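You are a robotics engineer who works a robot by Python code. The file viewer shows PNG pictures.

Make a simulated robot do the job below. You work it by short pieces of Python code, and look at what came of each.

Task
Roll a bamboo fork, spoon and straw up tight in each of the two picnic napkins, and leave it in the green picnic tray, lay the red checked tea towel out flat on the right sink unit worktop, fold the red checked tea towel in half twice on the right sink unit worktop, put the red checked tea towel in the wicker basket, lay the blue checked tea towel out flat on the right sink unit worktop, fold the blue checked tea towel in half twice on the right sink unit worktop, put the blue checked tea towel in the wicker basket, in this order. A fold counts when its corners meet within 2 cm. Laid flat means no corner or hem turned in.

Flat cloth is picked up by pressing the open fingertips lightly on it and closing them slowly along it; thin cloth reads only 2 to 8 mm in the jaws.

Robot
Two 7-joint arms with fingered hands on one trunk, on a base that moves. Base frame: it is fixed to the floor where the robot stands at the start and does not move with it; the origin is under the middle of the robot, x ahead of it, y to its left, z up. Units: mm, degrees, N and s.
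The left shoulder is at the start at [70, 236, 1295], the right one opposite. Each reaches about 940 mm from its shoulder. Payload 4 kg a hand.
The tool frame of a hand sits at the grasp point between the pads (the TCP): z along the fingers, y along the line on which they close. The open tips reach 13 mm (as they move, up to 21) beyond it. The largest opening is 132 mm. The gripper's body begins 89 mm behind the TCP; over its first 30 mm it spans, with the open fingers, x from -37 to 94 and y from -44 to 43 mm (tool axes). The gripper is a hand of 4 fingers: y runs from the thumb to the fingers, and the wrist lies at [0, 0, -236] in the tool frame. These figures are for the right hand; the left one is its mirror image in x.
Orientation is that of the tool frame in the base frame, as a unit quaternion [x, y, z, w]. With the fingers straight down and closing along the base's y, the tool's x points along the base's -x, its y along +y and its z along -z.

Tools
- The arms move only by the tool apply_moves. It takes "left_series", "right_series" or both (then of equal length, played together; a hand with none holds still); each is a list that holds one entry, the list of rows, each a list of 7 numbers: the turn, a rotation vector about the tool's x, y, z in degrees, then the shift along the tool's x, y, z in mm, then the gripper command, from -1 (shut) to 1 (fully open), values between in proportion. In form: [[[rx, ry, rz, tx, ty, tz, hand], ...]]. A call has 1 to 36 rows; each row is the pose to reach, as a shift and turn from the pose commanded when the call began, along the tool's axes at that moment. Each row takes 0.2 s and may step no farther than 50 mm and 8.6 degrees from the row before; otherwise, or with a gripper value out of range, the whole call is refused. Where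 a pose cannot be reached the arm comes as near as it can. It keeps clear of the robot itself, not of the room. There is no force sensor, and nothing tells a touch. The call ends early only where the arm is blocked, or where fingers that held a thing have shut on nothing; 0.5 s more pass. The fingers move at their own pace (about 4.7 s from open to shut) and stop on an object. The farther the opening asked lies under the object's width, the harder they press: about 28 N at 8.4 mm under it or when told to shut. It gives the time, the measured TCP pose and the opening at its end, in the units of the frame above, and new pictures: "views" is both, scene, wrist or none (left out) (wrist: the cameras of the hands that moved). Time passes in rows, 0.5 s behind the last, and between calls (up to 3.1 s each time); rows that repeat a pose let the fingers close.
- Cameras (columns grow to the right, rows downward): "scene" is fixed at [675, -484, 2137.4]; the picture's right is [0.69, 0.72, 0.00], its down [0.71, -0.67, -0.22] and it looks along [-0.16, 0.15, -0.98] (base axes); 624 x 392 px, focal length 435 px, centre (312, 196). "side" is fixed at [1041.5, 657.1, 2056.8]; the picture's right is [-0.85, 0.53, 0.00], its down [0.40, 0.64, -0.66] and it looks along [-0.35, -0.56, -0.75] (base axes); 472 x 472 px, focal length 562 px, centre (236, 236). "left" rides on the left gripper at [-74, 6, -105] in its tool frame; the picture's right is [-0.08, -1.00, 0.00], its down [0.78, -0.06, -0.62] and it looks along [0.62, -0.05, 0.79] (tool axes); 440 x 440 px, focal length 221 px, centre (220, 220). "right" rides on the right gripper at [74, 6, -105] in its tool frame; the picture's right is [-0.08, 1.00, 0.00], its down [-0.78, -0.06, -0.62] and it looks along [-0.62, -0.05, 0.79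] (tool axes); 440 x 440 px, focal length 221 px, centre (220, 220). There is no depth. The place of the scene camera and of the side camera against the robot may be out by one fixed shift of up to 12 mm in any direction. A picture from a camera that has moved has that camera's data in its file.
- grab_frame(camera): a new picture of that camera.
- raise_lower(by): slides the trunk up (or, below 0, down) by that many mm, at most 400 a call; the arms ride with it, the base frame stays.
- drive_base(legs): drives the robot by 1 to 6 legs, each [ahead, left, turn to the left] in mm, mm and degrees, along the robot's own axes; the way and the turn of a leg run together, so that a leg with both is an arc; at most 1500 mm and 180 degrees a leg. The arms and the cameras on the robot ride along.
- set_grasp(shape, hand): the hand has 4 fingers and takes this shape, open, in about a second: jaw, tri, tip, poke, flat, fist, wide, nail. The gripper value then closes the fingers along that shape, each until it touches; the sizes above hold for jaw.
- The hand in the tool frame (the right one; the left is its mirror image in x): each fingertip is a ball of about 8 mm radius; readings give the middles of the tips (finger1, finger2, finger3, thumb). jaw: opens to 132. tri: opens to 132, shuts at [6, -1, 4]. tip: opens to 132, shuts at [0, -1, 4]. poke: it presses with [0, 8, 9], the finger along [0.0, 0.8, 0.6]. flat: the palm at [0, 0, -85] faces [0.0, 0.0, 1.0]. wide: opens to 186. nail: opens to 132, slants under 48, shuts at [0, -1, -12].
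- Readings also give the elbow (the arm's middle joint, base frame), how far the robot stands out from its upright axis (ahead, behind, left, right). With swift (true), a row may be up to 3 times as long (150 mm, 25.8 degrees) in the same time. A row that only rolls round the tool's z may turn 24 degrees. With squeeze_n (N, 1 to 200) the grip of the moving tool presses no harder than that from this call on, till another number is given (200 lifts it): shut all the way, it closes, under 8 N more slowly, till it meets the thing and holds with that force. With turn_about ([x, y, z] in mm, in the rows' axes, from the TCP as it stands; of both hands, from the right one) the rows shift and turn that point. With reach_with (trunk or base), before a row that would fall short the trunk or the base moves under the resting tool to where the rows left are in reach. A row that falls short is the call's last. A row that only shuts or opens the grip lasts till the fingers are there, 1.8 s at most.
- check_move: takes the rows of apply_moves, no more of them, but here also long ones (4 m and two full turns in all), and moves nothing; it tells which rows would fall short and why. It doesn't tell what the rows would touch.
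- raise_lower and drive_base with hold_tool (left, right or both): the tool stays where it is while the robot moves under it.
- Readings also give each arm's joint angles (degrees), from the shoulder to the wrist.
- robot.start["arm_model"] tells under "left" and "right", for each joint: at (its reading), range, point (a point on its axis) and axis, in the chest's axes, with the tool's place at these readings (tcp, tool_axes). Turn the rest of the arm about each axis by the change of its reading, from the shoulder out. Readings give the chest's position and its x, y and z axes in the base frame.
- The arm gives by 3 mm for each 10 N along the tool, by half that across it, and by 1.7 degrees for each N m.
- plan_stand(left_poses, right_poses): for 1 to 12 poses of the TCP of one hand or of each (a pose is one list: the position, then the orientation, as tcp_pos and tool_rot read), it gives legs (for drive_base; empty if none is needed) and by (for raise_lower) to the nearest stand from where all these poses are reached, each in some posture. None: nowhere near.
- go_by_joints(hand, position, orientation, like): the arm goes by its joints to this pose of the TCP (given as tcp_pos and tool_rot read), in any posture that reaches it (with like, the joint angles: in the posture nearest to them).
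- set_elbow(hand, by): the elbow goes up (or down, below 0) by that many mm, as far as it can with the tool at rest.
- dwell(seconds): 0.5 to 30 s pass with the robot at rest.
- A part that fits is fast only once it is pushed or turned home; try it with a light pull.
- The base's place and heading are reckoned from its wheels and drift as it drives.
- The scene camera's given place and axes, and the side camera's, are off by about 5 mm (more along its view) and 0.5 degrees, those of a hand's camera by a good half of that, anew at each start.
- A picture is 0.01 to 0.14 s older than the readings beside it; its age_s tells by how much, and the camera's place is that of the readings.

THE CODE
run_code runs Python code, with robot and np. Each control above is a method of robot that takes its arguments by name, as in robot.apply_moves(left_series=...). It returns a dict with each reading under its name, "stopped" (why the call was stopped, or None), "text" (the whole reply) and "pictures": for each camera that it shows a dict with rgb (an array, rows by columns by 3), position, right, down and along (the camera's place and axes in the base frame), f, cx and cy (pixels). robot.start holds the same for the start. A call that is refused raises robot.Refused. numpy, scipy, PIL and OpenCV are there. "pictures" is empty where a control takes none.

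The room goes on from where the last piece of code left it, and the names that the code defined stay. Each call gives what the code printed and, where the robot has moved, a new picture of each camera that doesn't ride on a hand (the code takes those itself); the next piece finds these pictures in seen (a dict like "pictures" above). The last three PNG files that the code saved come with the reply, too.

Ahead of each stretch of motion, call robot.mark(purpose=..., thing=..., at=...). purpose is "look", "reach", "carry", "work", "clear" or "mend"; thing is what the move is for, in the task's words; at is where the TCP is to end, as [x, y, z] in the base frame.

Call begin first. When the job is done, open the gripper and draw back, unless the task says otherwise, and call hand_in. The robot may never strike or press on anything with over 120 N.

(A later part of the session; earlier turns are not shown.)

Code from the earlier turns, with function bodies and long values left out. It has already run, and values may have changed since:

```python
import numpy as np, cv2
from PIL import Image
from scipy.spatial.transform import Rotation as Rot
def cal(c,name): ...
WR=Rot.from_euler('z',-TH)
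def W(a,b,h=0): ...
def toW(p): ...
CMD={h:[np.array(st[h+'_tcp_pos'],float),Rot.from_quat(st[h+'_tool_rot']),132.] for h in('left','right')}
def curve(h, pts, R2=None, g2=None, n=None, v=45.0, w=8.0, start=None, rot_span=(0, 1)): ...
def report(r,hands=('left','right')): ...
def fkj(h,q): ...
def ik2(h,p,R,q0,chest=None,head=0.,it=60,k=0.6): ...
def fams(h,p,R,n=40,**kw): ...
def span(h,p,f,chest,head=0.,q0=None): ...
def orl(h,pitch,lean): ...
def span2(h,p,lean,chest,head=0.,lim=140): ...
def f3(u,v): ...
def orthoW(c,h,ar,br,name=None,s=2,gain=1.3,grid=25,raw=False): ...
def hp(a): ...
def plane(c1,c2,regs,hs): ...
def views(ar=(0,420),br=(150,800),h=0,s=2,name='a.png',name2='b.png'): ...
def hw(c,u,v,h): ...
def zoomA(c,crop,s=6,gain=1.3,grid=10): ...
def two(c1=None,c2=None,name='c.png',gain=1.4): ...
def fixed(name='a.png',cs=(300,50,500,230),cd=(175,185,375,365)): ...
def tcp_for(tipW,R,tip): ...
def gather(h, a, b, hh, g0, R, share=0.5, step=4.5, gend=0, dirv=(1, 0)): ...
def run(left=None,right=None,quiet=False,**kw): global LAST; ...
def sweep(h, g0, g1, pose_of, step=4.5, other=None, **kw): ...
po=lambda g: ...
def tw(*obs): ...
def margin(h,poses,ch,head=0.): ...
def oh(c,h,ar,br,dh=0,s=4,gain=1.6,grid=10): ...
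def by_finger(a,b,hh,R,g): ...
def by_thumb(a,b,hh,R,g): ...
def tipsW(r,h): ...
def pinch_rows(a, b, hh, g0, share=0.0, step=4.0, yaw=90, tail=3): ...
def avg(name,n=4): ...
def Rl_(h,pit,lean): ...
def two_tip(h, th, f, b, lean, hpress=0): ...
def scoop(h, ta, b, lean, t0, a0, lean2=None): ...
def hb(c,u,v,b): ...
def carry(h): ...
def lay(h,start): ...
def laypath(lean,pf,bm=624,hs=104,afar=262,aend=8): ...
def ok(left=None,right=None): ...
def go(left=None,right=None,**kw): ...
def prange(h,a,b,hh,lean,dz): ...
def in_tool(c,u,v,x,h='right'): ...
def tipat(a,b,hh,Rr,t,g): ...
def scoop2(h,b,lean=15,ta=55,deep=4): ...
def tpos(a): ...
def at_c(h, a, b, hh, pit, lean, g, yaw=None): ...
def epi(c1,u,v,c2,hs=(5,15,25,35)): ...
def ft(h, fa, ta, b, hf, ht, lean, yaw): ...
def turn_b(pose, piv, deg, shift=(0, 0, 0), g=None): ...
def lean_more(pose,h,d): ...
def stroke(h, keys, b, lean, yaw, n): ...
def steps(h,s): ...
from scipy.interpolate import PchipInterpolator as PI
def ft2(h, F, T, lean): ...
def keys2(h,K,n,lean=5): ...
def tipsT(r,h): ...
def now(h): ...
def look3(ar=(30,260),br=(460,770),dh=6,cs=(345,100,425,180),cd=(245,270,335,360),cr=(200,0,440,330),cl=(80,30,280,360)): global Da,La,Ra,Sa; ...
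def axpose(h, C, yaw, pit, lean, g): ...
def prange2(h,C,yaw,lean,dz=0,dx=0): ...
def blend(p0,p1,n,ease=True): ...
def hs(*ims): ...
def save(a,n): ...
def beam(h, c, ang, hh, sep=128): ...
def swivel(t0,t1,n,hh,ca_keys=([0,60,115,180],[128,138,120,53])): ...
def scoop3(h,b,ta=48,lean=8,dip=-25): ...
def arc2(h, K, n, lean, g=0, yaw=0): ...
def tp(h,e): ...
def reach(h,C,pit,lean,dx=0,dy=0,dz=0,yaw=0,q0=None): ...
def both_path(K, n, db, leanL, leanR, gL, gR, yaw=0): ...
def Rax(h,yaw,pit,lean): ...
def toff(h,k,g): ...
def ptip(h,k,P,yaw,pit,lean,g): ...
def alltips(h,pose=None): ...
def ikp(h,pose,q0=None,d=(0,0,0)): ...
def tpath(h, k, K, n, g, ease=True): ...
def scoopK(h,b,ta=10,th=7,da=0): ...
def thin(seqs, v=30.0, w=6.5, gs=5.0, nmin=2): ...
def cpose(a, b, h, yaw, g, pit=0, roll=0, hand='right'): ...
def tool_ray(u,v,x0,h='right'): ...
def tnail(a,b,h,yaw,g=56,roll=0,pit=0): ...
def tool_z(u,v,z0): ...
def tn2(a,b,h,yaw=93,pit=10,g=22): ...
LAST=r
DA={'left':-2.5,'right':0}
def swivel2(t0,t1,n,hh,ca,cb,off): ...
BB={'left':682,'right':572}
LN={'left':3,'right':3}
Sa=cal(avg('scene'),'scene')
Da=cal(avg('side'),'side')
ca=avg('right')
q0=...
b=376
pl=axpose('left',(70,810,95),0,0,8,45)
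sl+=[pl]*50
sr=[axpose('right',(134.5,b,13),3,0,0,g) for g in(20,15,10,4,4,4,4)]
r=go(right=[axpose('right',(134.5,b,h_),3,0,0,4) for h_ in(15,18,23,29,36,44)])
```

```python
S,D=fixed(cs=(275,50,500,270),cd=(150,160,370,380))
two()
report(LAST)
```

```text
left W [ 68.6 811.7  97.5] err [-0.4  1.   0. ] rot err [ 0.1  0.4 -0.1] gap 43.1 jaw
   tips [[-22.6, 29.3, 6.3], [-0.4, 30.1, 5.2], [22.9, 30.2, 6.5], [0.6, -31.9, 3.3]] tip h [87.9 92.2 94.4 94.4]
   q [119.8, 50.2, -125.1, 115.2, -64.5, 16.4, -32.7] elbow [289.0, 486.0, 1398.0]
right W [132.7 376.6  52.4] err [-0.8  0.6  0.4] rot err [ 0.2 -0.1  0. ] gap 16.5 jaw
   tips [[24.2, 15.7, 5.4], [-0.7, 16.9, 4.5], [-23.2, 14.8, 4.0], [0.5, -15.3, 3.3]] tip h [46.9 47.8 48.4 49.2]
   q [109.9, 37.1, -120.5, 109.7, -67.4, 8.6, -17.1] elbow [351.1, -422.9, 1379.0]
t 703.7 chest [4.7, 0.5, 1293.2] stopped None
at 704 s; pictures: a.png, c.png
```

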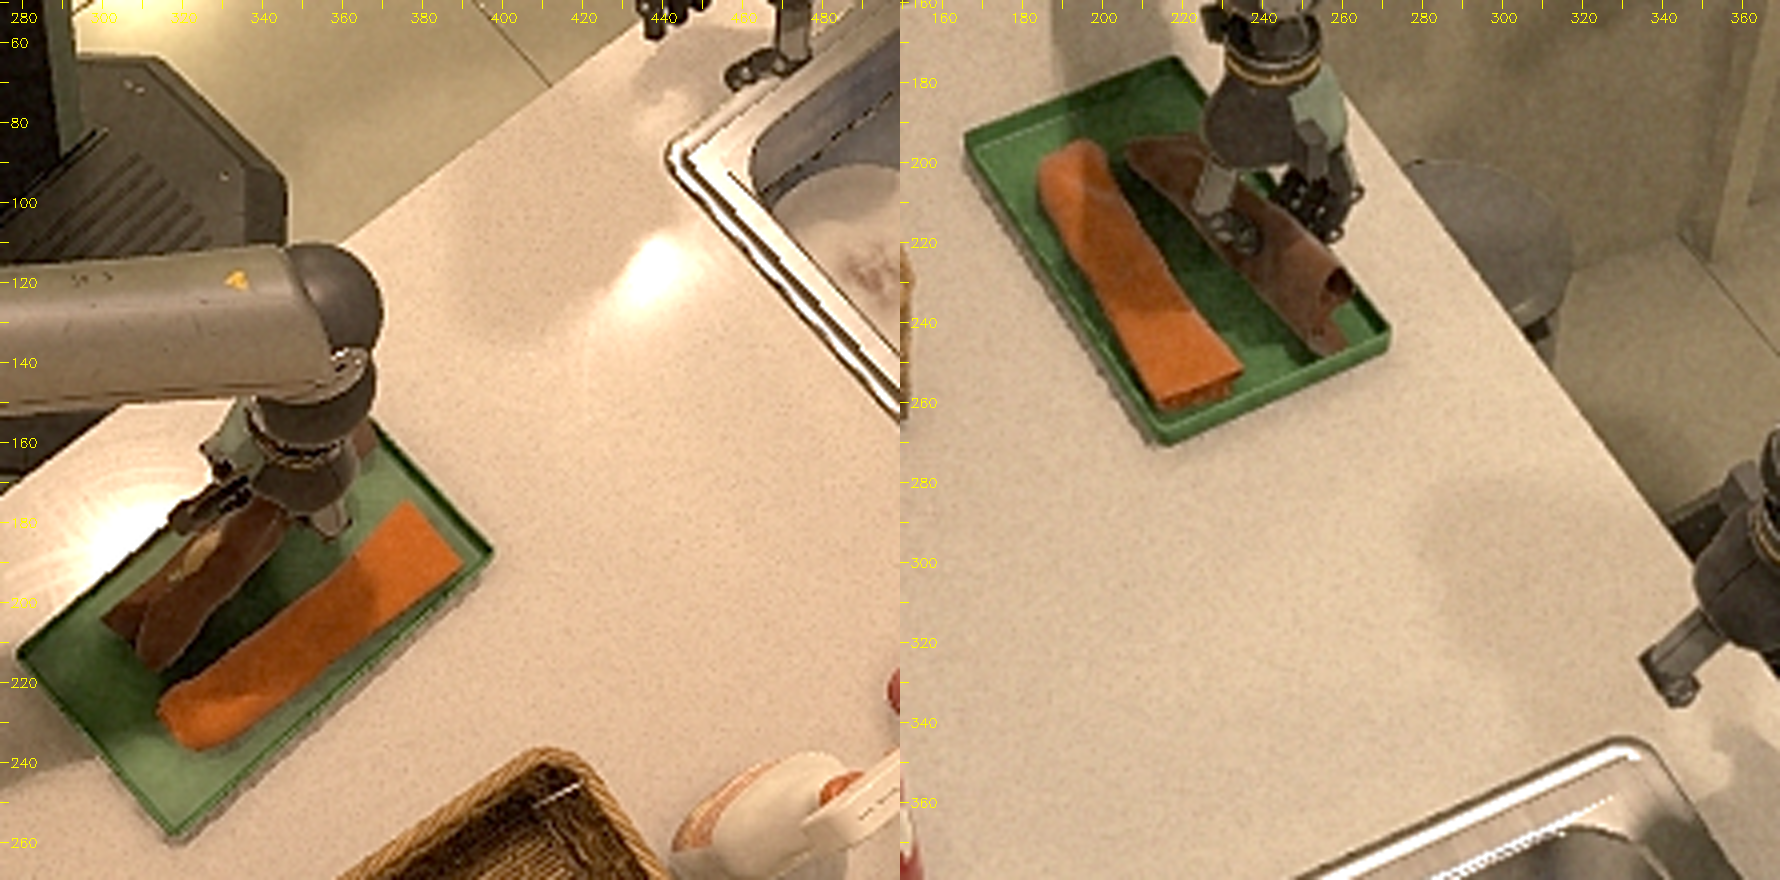

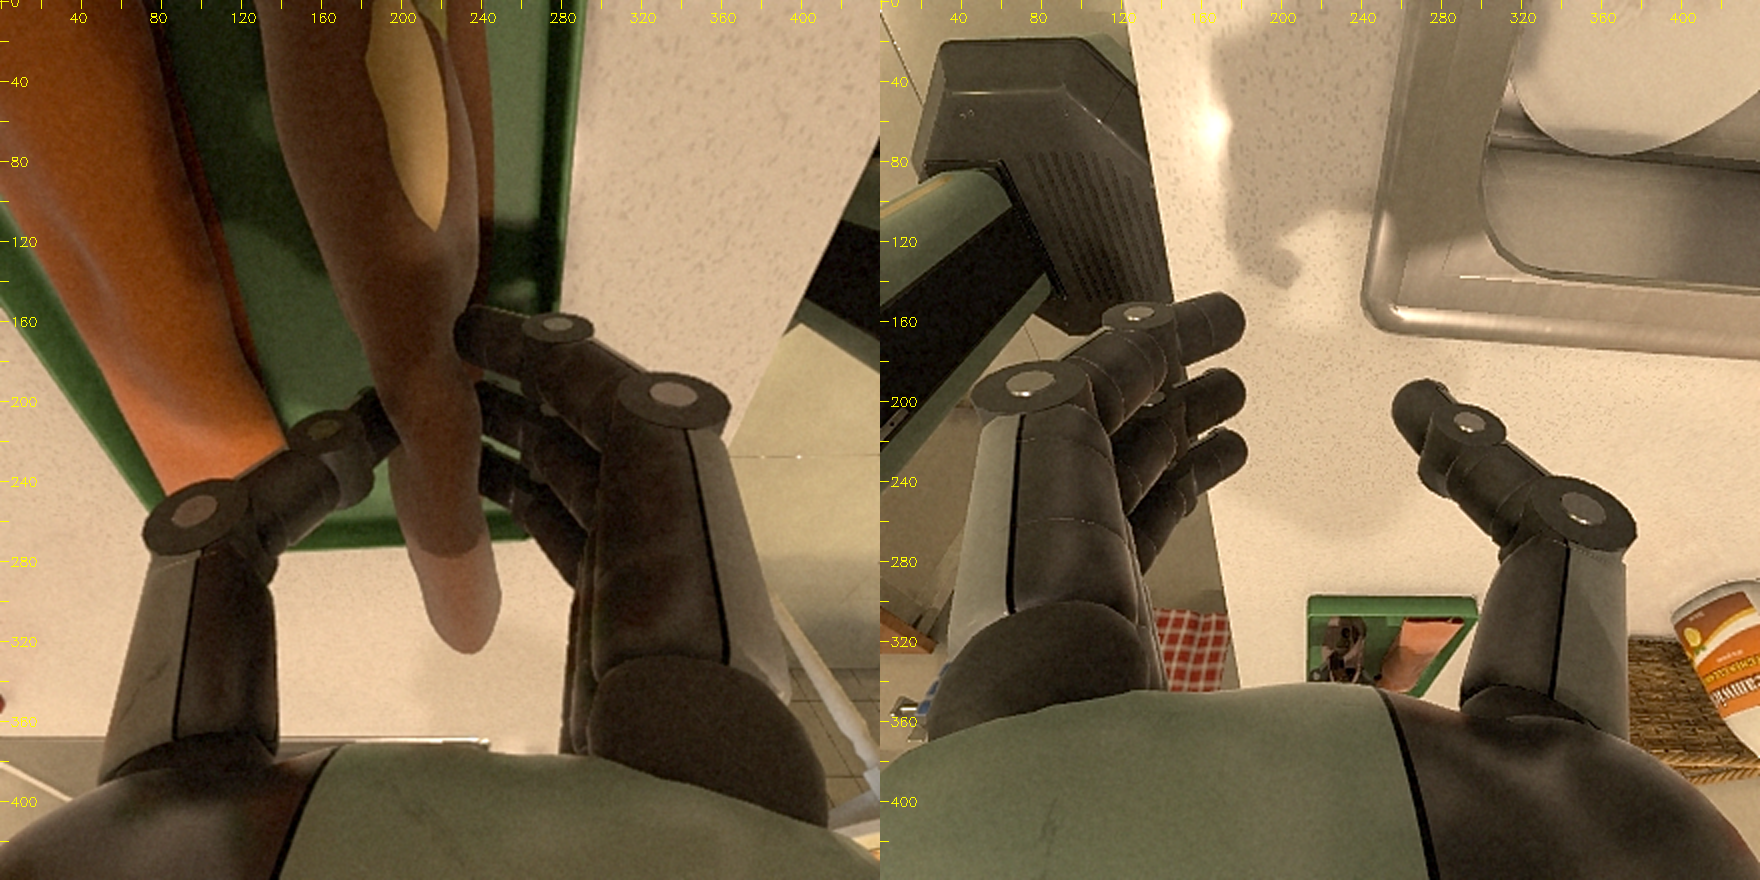

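```python
def yawpath(h,K,n,g):
    # K rows: (a,b,h,yaw,pitch,lean)
    K=np.array(K,float); d=np.r_[0,np.cumsum(np.linalg.norm(np.diff(K[:,:3],axis=0),axis=1)+0.5*abs(np.diff(K[:,3]))+1e-3)]; f=PI(d,K); out=[]
    for t in np.linspace(0,1,n+1)[1:]:
        e=0.6*t+0.4*(3*t*t-2*t**3); x=f(e*d[-1]); out.append(axpose(h,x[:3],x[3],x[4],x[5],g))
    return out
K=[(134.5,376,44,3,0,0),(134,378,85,3,0,0),(128,400,122,12,0,0),(105,480,132,70,0,0),(65,560,126,140,0,0),(32,593,112,180,0,0)]
s=yawpath('right',K,300,4)
t=thin({'right':s},v=16,w=6.5)
print(len(t['right']), ok(**t))
for p in [axpose('right',(32,593,112),180,0,0,4),axpose('right',(15,593,85),180,0,0,4),axpose('right',(75,593,10),180,0,0,4)]:
    print(ikp('right',p,q0=[100,40,-120,110,-67,8,-160]))
print(robot.start['arm_model']['right'])
```

```text
32 True
(0.0, 15, array([ 125.,    3., -120.,  111.,  -52.,   24., -157.]))
(0.0, 17, array([ 121.,    2., -119.,  113.,  -54.,   19., -155.]))
(0.0, 7, array([ 113.,   -1., -129.,  100.,  -48.,   16., -165.]))
{'at': [12.02, 136.02, -1.95, 110.43, -83.79, 46.24, 16.9], 'range': [[-66.0, 170.0], [-23.0, 147.0], [-147.0, 147.0], [2.0, 144.0], [-84.0, 84.0], [-115.0, 115.0], [-172.0, 172.0]], 'point': [[66.7, -160.1, 0.7], [66.7, -233.4, 0.8], [50.9, -305.6, 74.3], [44.8, -474.9, 251.5], [323.7, -434.2, 254.6], [340.8, -488.5, 200.6], [341.1, -488.7, 145.6]], 'axis': [[0.0, -1.0, 0.0016], [-0.9775, -0.0003, -0.2108], [-0.1517, -0.6932, 0.7046], [-0.1131, 0.7203, 0.6843], [0.2005, -0.658, 0.7258], [0.9552, 0.2959, 0.0043], [0.0056, -0.0036, -1.0]], 'slides': [False, False, False, False, False, False, False], 'tcp': [342.1, -489.3, -35.7], 'tool_axes': [[-1.0, -0.0055, -0.0056], [-0.0055, 1.0, -0.0036], [0.0056, -0.0036, -1.0]]}
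at 704 s; pictures: scene, side
```

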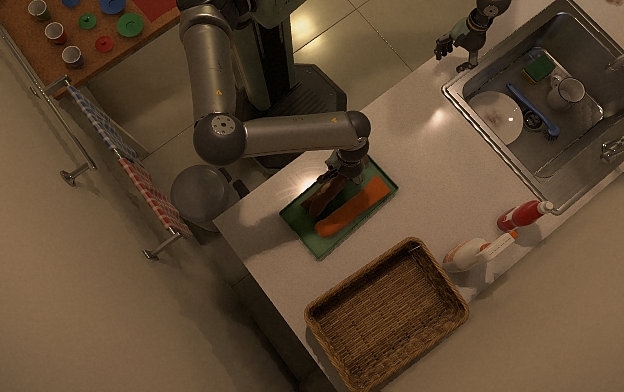

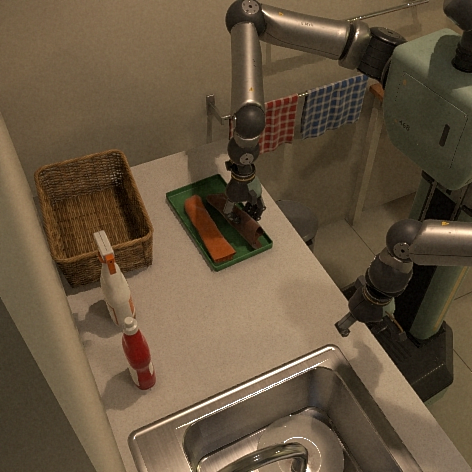

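```python
robot.mark(purpose='mend',thing='brown picnic napkin roll',at=list(map(float,axpose('right',(32,593,112),180,0,0,4)[0])))
r=go(**t)
S,D=fixed(cs=(330,30,500,200),cd=(210,200,390,370))
two()
```

```text
right W [ 31.4 593.4 120.3] err [-1.6  0.4  0.3] rot err [-0.2  0.3 -0.2] gap 12.5 jaw
   tips [[23.6, 15.0, 5.7], [0.2, 16.1, 4.7], [-23.5, 11.8, 5.1], [0.9, -13.2, 3.3]] tip h [114.8 115.7 115.1 117. ]
   q [125.8, 3.0, -119.0, 112.1, -52.2, 23.3, -156.4] elbow [361.0, -225.9, 1484.1]
t 711.3 chest [4.4, 1.9, 1292.7] stopped None
at 712 s; pictures: scene, side, a.png, c.png
```

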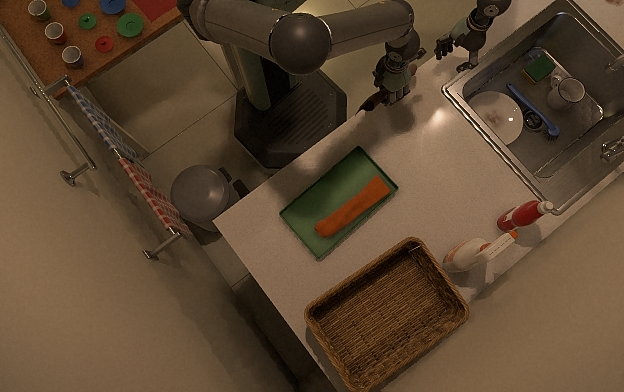

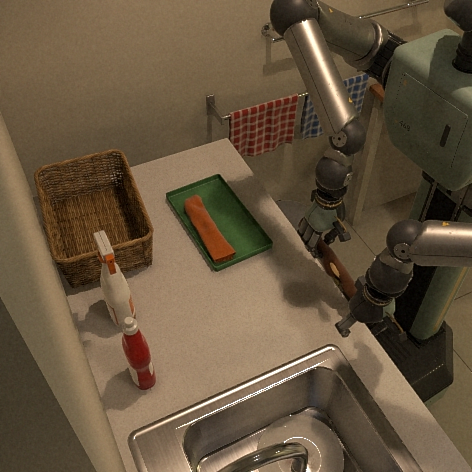

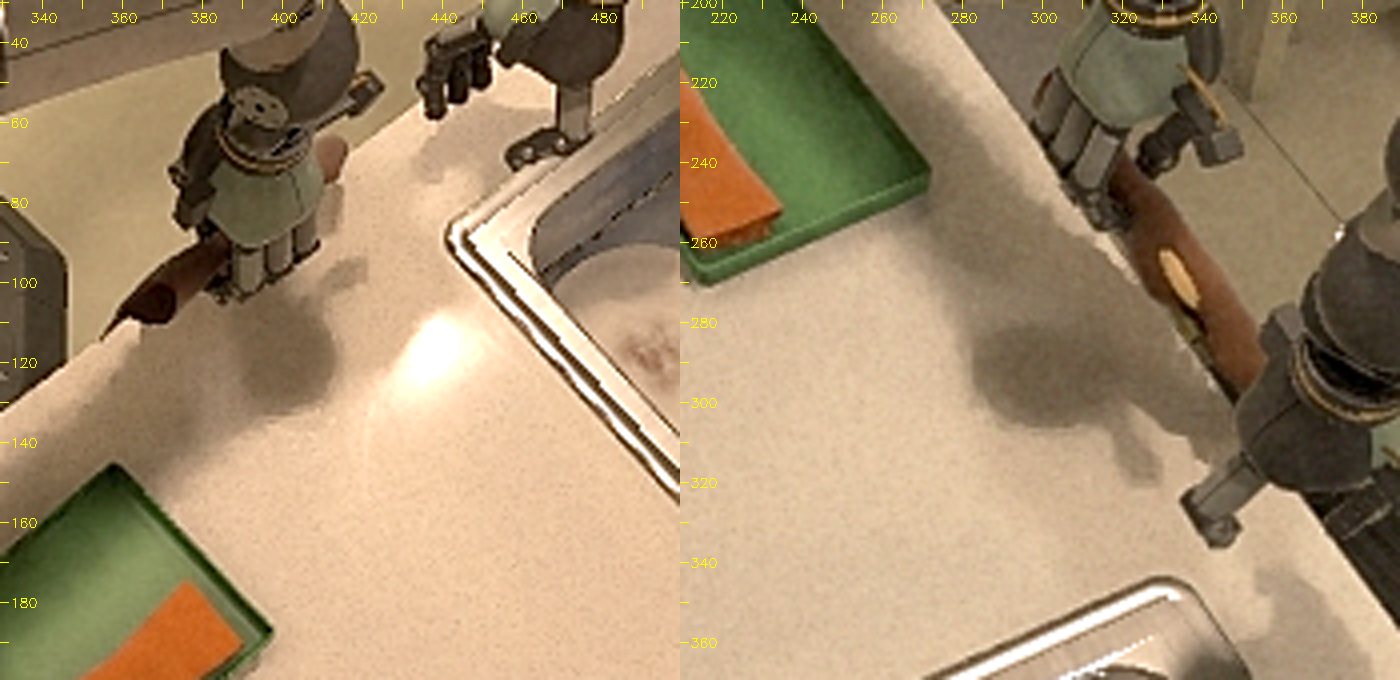

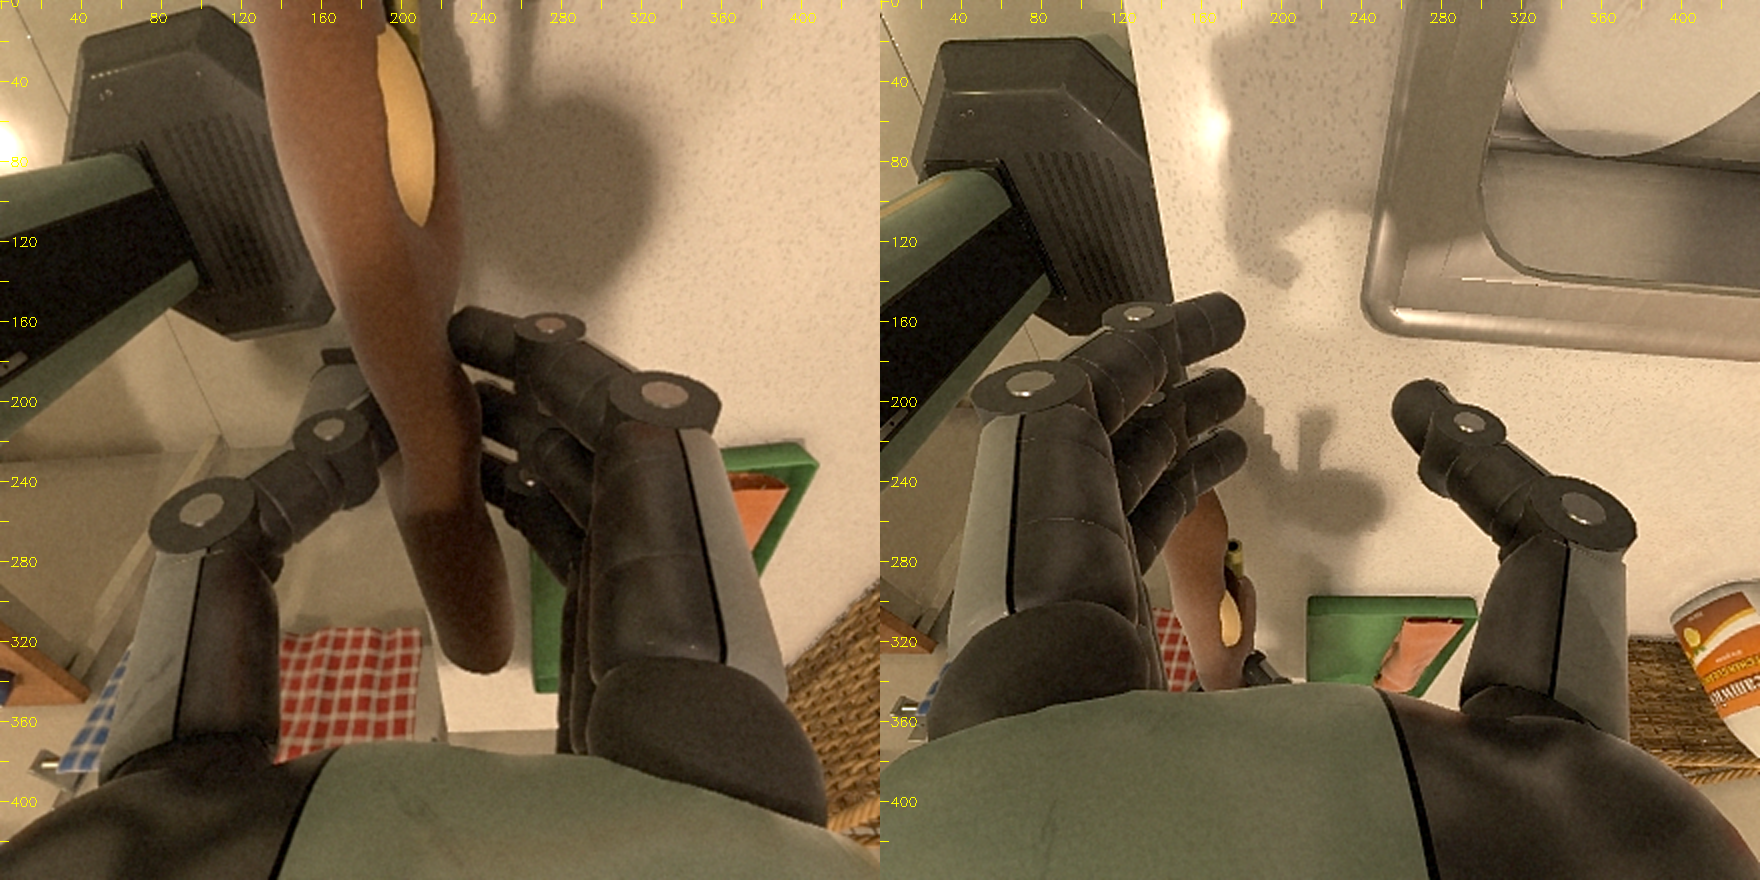

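```python
S=avg('scene',6); D=avg('side',6); L=avg('left',4); R=avg('right',4)
Image.fromarray(np.hstack([zoomA(S,(345,50,435,130),9,2.2),zoomA(D,(290,205,380,325),6,1.8)])).save('a.png')
Image.fromarray(np.hstack([zoomA(L,(120,220,220,350),7,1.4),zoomA(R,(110,0,310,350),3,1.6)[:910]])).save('c.png')
S=cal(S,'scene');D=cal(D,'side');L=cal(L,'left');R=cal(R,'right')
```

```text
at 712 s; pictures: a.png, c.png
```

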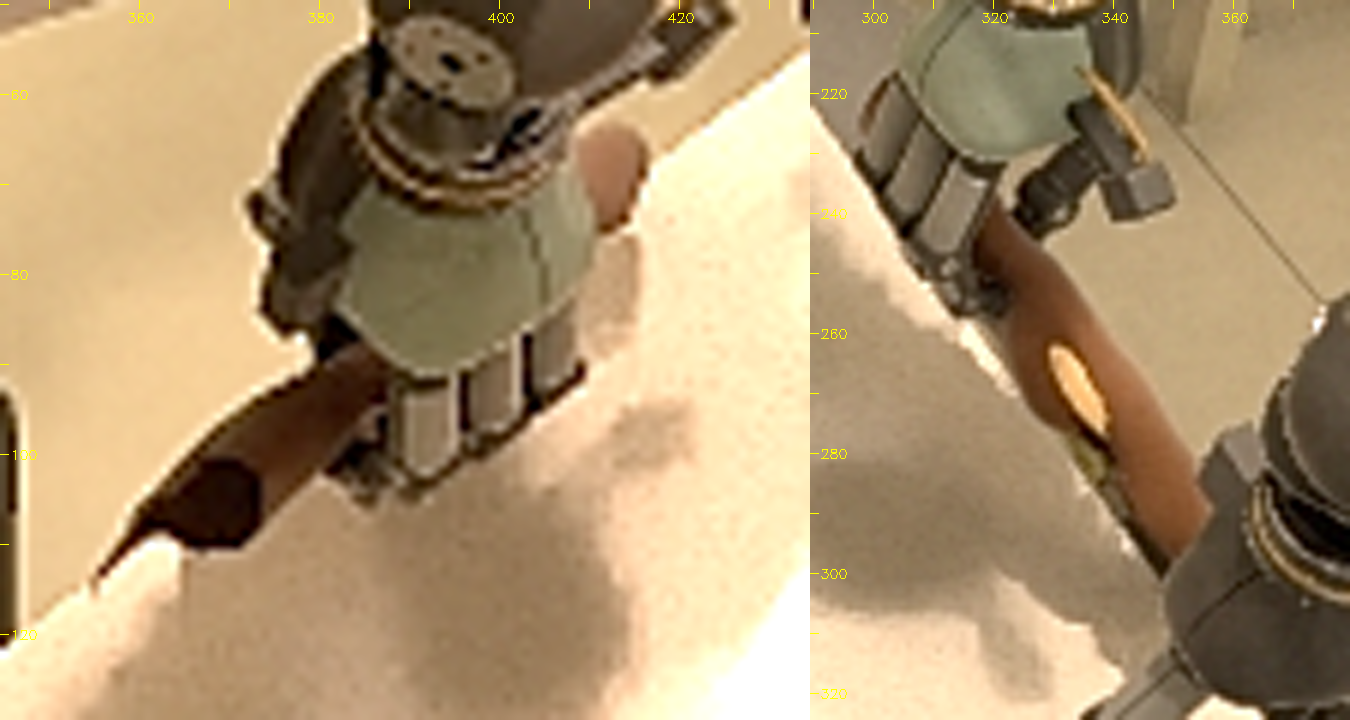

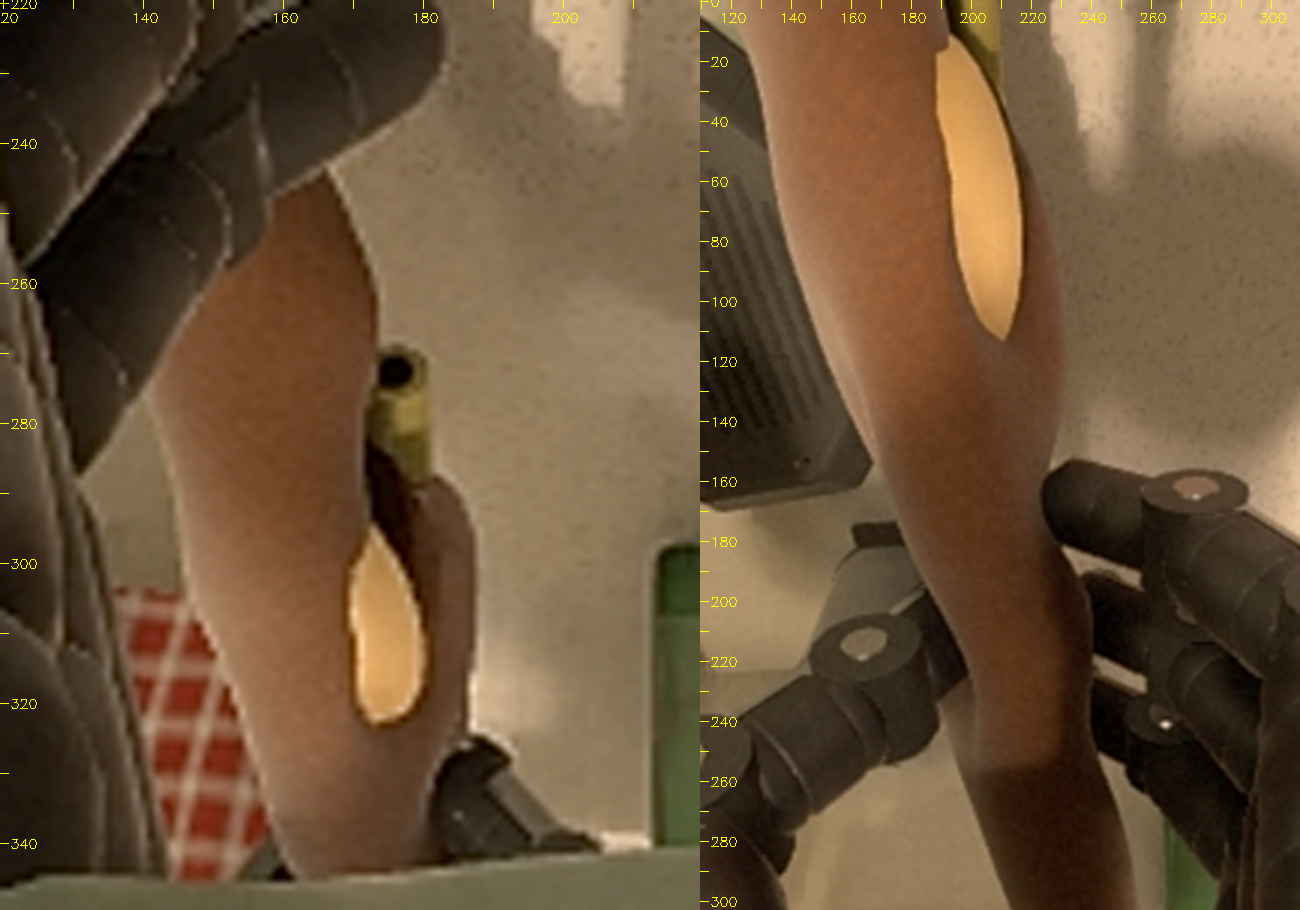

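```python
print('spoon tip',tw((R,192,12),(L,175,294),(D,338,276)),'spoon base',tw((R,210,112),(L,174,323),(D,330,262)))
print('straw end',tw((L,176,272),(D,339,285)))
def ray_at_b(c,u,v,b):
    d=c['along']+c['right']*(u-c['cx'])/c['f']+c['down']*(v-c['cy'])/c['f']; o=toW(c['position']); dd=WR.inv().apply(d); return (o+dd*(b-o[1])/dd[1]).round(1)
def ray_at_a(c,u,v,a):
    d=c['along']+c['right']*(u-c['cx'])/c['f']+c['down']*(v-c['cy'])/c['f']; o=toW(c['position']); dd=WR.inv().apply(d); return (o+dd*(a-o[0])/dd[0]).round(1)
for h in(0,20,40,60,80): print(h,hw(S,355,115,h),hw(S,368,106,h+50),hw(S,413,68,h),hw(D,349,299,h),hw(L,166,244,h))
print(ray_at_b(L,166,244,735),ray_at_b(L,174,262,735),ray_at_b(L,141,275,735))
```

```text
spoon tip (array([ 32., 681.,  95.]), [2.4, 1.8, 1.8]) spoon base (array([ 34., 644., 110.]), [0.7, 1.6, 0.9])
straw end (array([ 32., 689.,  73.]), [0.3, 0.3])
0 [  3.3 525.7   0. ] [ 18.6 556.2  50. ] [ -6.3 764.4   0. ] [ -4.3 695.7   0. ] [  4.1 640.4   0. ]
20 [  8.8 518.9  20. ] [ 24.  548.6  70. ] [-7.000e-01  7.538e+02  2.000e+01] [  6.1 706.   20. ] [ 10.2 667.2  20. ]
40 [ 14.2 512.2  40. ] [ 29.4 541.1  90. ] [  4.9 743.2  40. ] [ 16.5 716.4  40. ] [ 16.2 694.   40. ]
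60 [ 19.7 505.5  60. ] [ 34.9 533.6 110. ] [ 10.5 732.6  60. ] [ 26.9 726.8  60. ] [ 22.2 720.9  60. ]
80 [ 25.1 498.7  80. ] [ 40.3 526.  130. ] [ 16.1 722.   80. ] [ 37.3 737.1  80. ] [ 28.3 747.7  80. ]
[ 25.4 735.   70.5] [ 35.6 735.   89.5] [ 10.7 735.  103.4]
at 712 s; pictures: none, as the robot has not moved
```

```python
K=[(32,593,112,180,0,0),(17,593,82,180,0,0),(15,593,58,180,0,0),(30,593,36,180,0,0),(50,593,19,180,0,0),(58,593,12,180,0,0)]
t=thin({'right':yawpath('right',K,200,4)},v=11)
robot.mark(purpose='mend',thing='brown picnic napkin roll',at=list(map(float,t['right'][-1][0])))
r=go(**t)
S,D=fixed(cs=(330,30,500,200),cd=(210,200,390,370))
two()
```

```text
right W [ 57.4 593.1  20.9] err [-1.6  0.1  0.9] rot err [ 0.1  0.2 -0.1] gap 11.0 jaw
   tips [[23.3, 12.7, 3.8], [0.0, 14.2, 5.1], [-23.5, 11.8, 5.1], [0.0, -11.3, 2.9]] tip h [17.2 15.8 15.7 18. ]
   q [114.7, -1.6, -128.1, 104.4, -46.9, 15.1, -160.9] elbow [393.0, -201.2, 1421.2]
t 714.6 chest [4.4, 1.9, 1293.1] stopped None
at 715 s; pictures: scene, side, a.png, c.png
```

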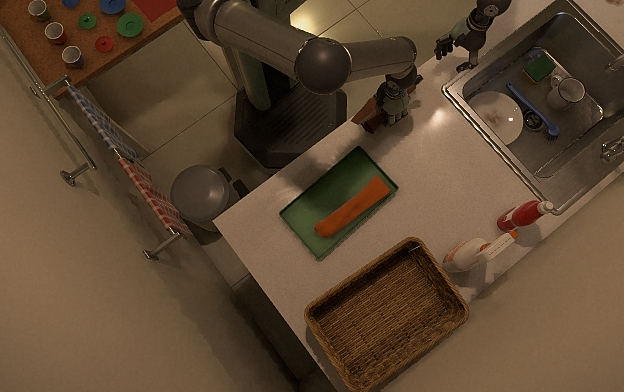

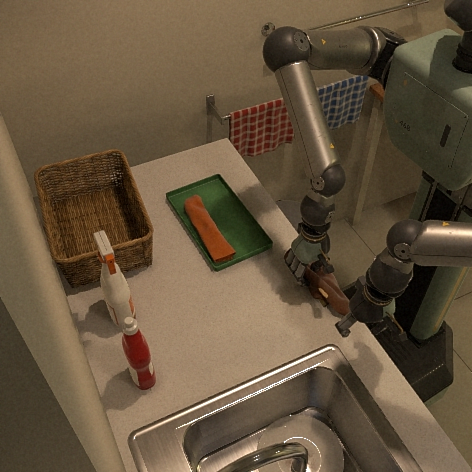

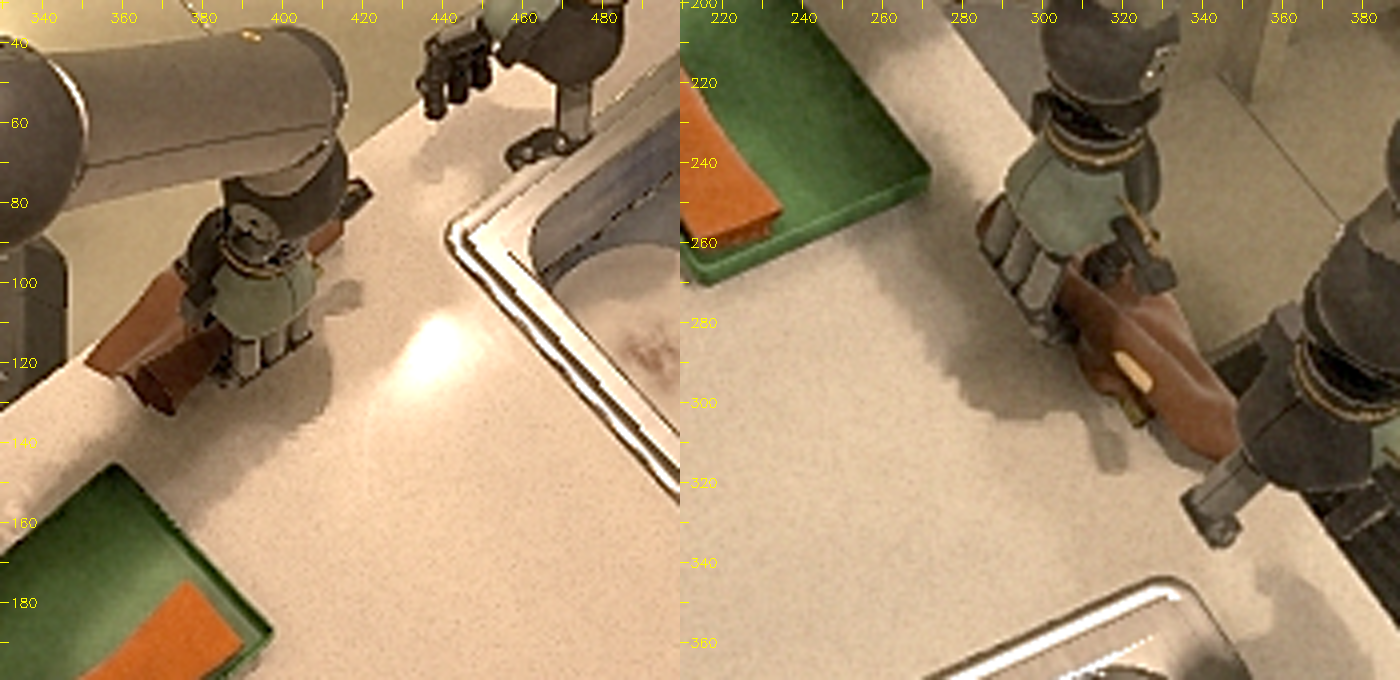

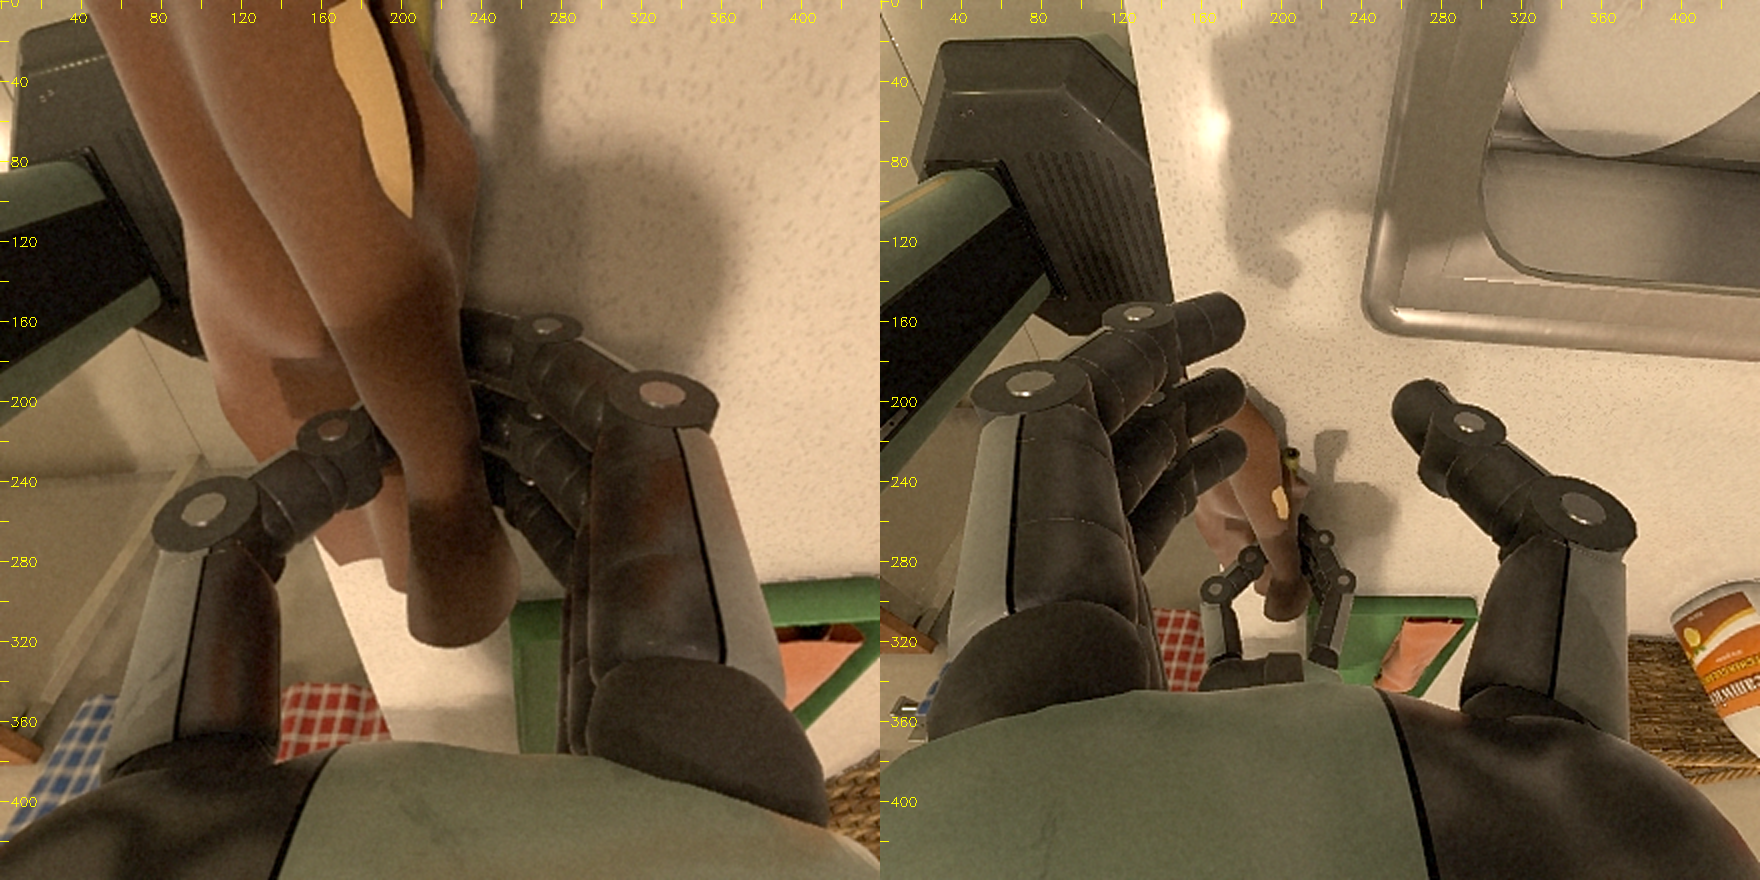

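```python
S=cal(avg('scene',6),'scene'); D=cal(avg('side',6),'side'); L=avg('left',3); R=avg('right',3)
ar,br=(-50,110),(470,770)
Image.fromarray(np.vstack([np.hstack([orthoW(S,0,ar,br,s=3,gain=1.8,grid=20),orthoW(D,0,ar,br,s=3,gain=1.5,grid=20)]),np.hstack([oh(R,'right',ar,br,s=3,grid=20),oh(L,'left',ar,br,s=3,grid=20)])])).save('a.png')
```

```text
at 715 s; pictures: a.png
```

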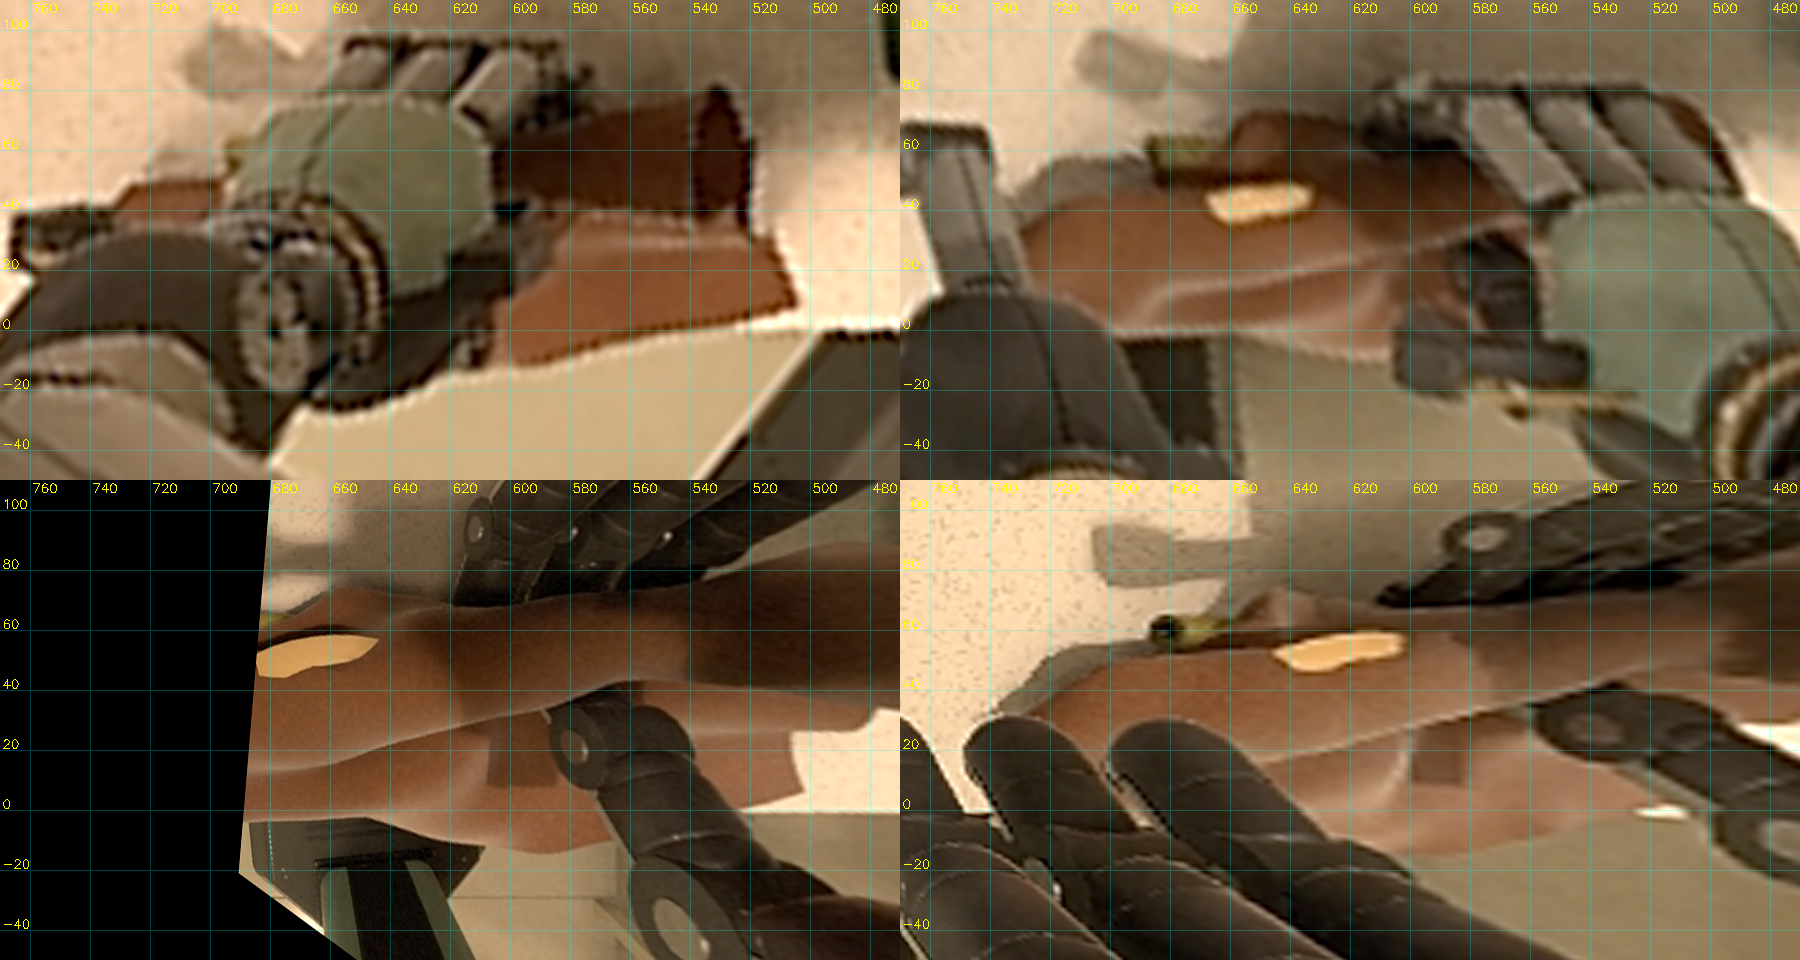

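```python
K=[(58,593,12,180,0,0),(64,593,11.6,176,0,0),(70,593,11.2,171,0,0)]
t=thin({'right':yawpath('right',K,50,4)},v=6,w=3)
r=go(**t)
def four(ar=(-50,110),br=(470,770),s=3,name='a.png',h=0):
    global S,D,L,R
    S=cal(avg('scene',4),'scene'); D=cal(avg('side',4),'side'); L=avg('left',2); R=avg('right',2)
    Image.fromarray(np.vstack([np.hstack([orthoW(S,h,ar,br,s=s,gain=1.8,grid=20),orthoW(D,h,ar,br,s=s,gain=1.5,grid=20)]),np.hstack([oh(R,'right',ar,br,dh=h,s=s,grid=20),oh(L,'left',ar,br,dh=h,s=s,grid=20)])])).save(name)
four()
```

```text
right W [ 69.9 593.2  20.9] err [-1.1  0.3  1.7] rot err [-0.1  0.3 -0. ] gap 11.0 jaw
   tips [[23.3, 12.7, 3.8], [0.0, 14.2, 5.1], [-23.5, 11.8, 5.1], [0.0, -11.3, 2.9]] tip h [17.3 15.8 15.7 18. ]
   q [113.5, -0.8, -127.6, 102.2, -48.5, 15.3, -154.3] elbow [396.0, -205.0, 1414.1]
t 716.1 chest [4.3, 1.8, 1293.1] stopped None
at 716 s; pictures: scene, side, a.png
```

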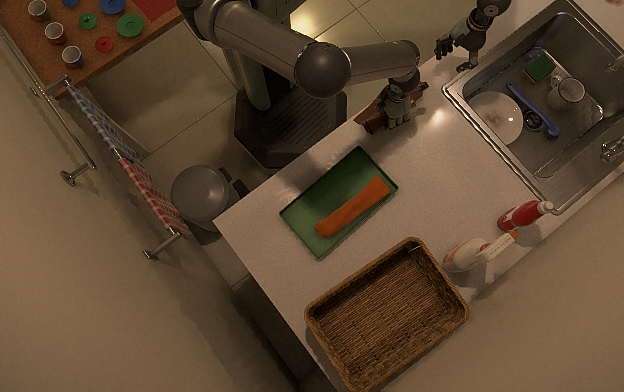

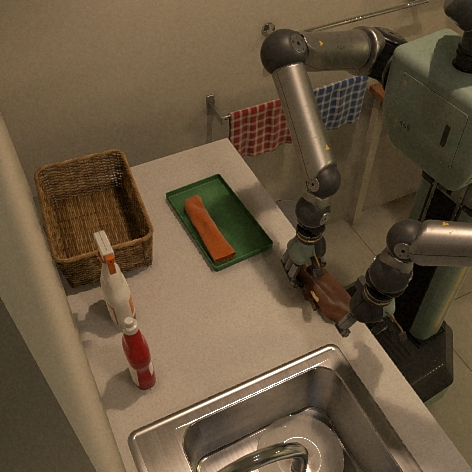

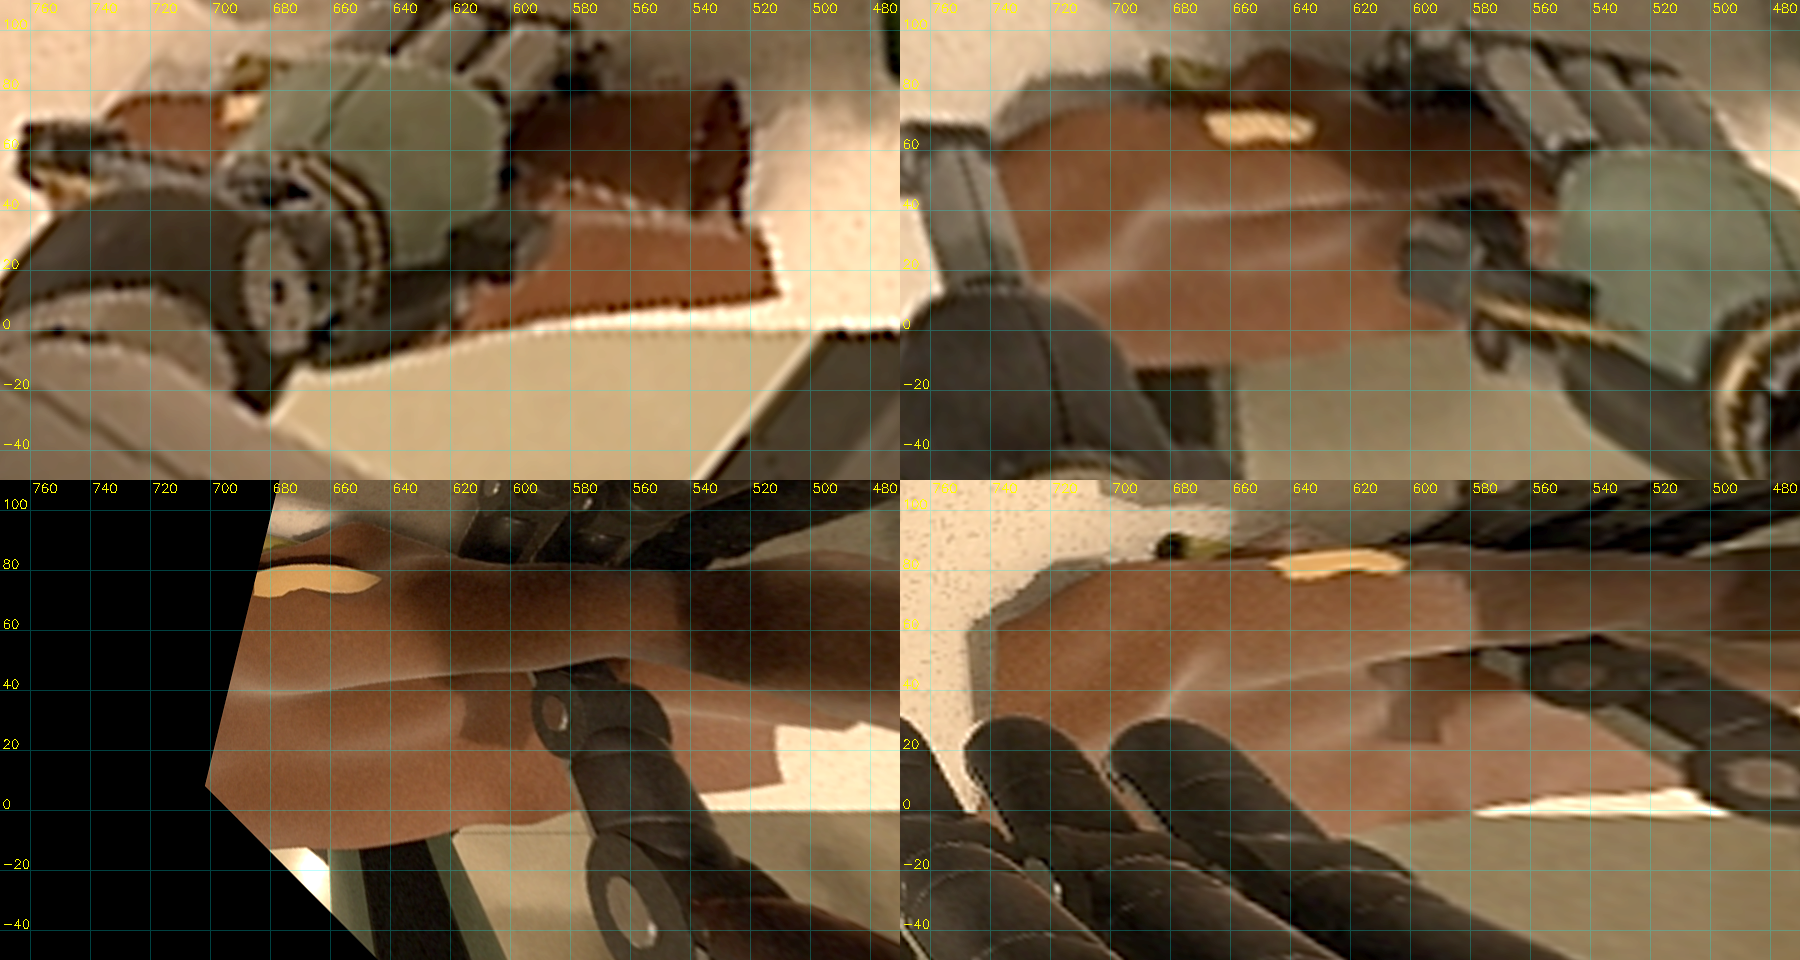

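```python
def dense(h,poses,n,wts=None):
    # smooth path through whole poses, starting at the commanded one
    P=[tuple(CMD[h])]+list(poses); pos=np.array([p[0] for p in P]); g=np.array([p[2] for p in P])
    seg=[max(np.linalg.norm(P[i+1][0]-P[i][0]),np.degrees((P[i][1].inv()*P[i+1][1]).magnitude())*3,abs(g[i+1]-g[i])*3,1e-3) for i in range(len(P)-1)] if wts is None else wts
    d=np.r_[0,np.cumsum(seg)]; fp=PI(d,pos); fg=PI(d,g)
    from scipy.spatial.transform import Slerp
    sl=Slerp(d,Rot.from_quat([p[1].as_quat() for p in P])); out=[]
    for t in np.linspace(0,1,n+1)[1:]:
        x=min((0.7*t+0.3*(3*t*t-2*t**3))*d[-1],d[-1]); out.append((fp(x),sl(x),float(fg(x))))
    return out
bR,bL=556,686
print(DA,LN,BB)
preR=ft2('right',(-24,bR,4),(30,bR,30),4); preL=ft2('left',(-42+DA['left'] if isinstance(DA,dict) else -44.5,bL,0),(14,bL,30),3)
sR=dense('right',[axpose('right',(70,593,13),171,0,0,30),axpose('right',(68,592,40),168,0,0,36),axpose('right',(55,580,66),120,0,0,38),axpose('right',(30,566,66),55,-6,2,40),axpose('right',(8,557,42),8,-18,4,41),preR],300,wts=[4,3,6,8,6,3])
pl=tuple(CMD['left'])
sL=dense('left',[pl,axpose('left',(45,780,90),0,-6,7,45),axpose('left',(-5,700,50),0,-20,4,45),preL],300,wts=[13,7,7,3])
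t=thin({'left':sL,'right':sR},v=25,w=7.8,gs=5.5); print(len(t['left']),ok(**t),preR[2],preL[2])
```

```text
{'left': -2.5, 'right': 0} {'left': 3, 'right': 3} {'left': 682, 'right': 572}
29 True 41.93329625508679 47.74382100243338
at 716 s; pictures: scene, side
```

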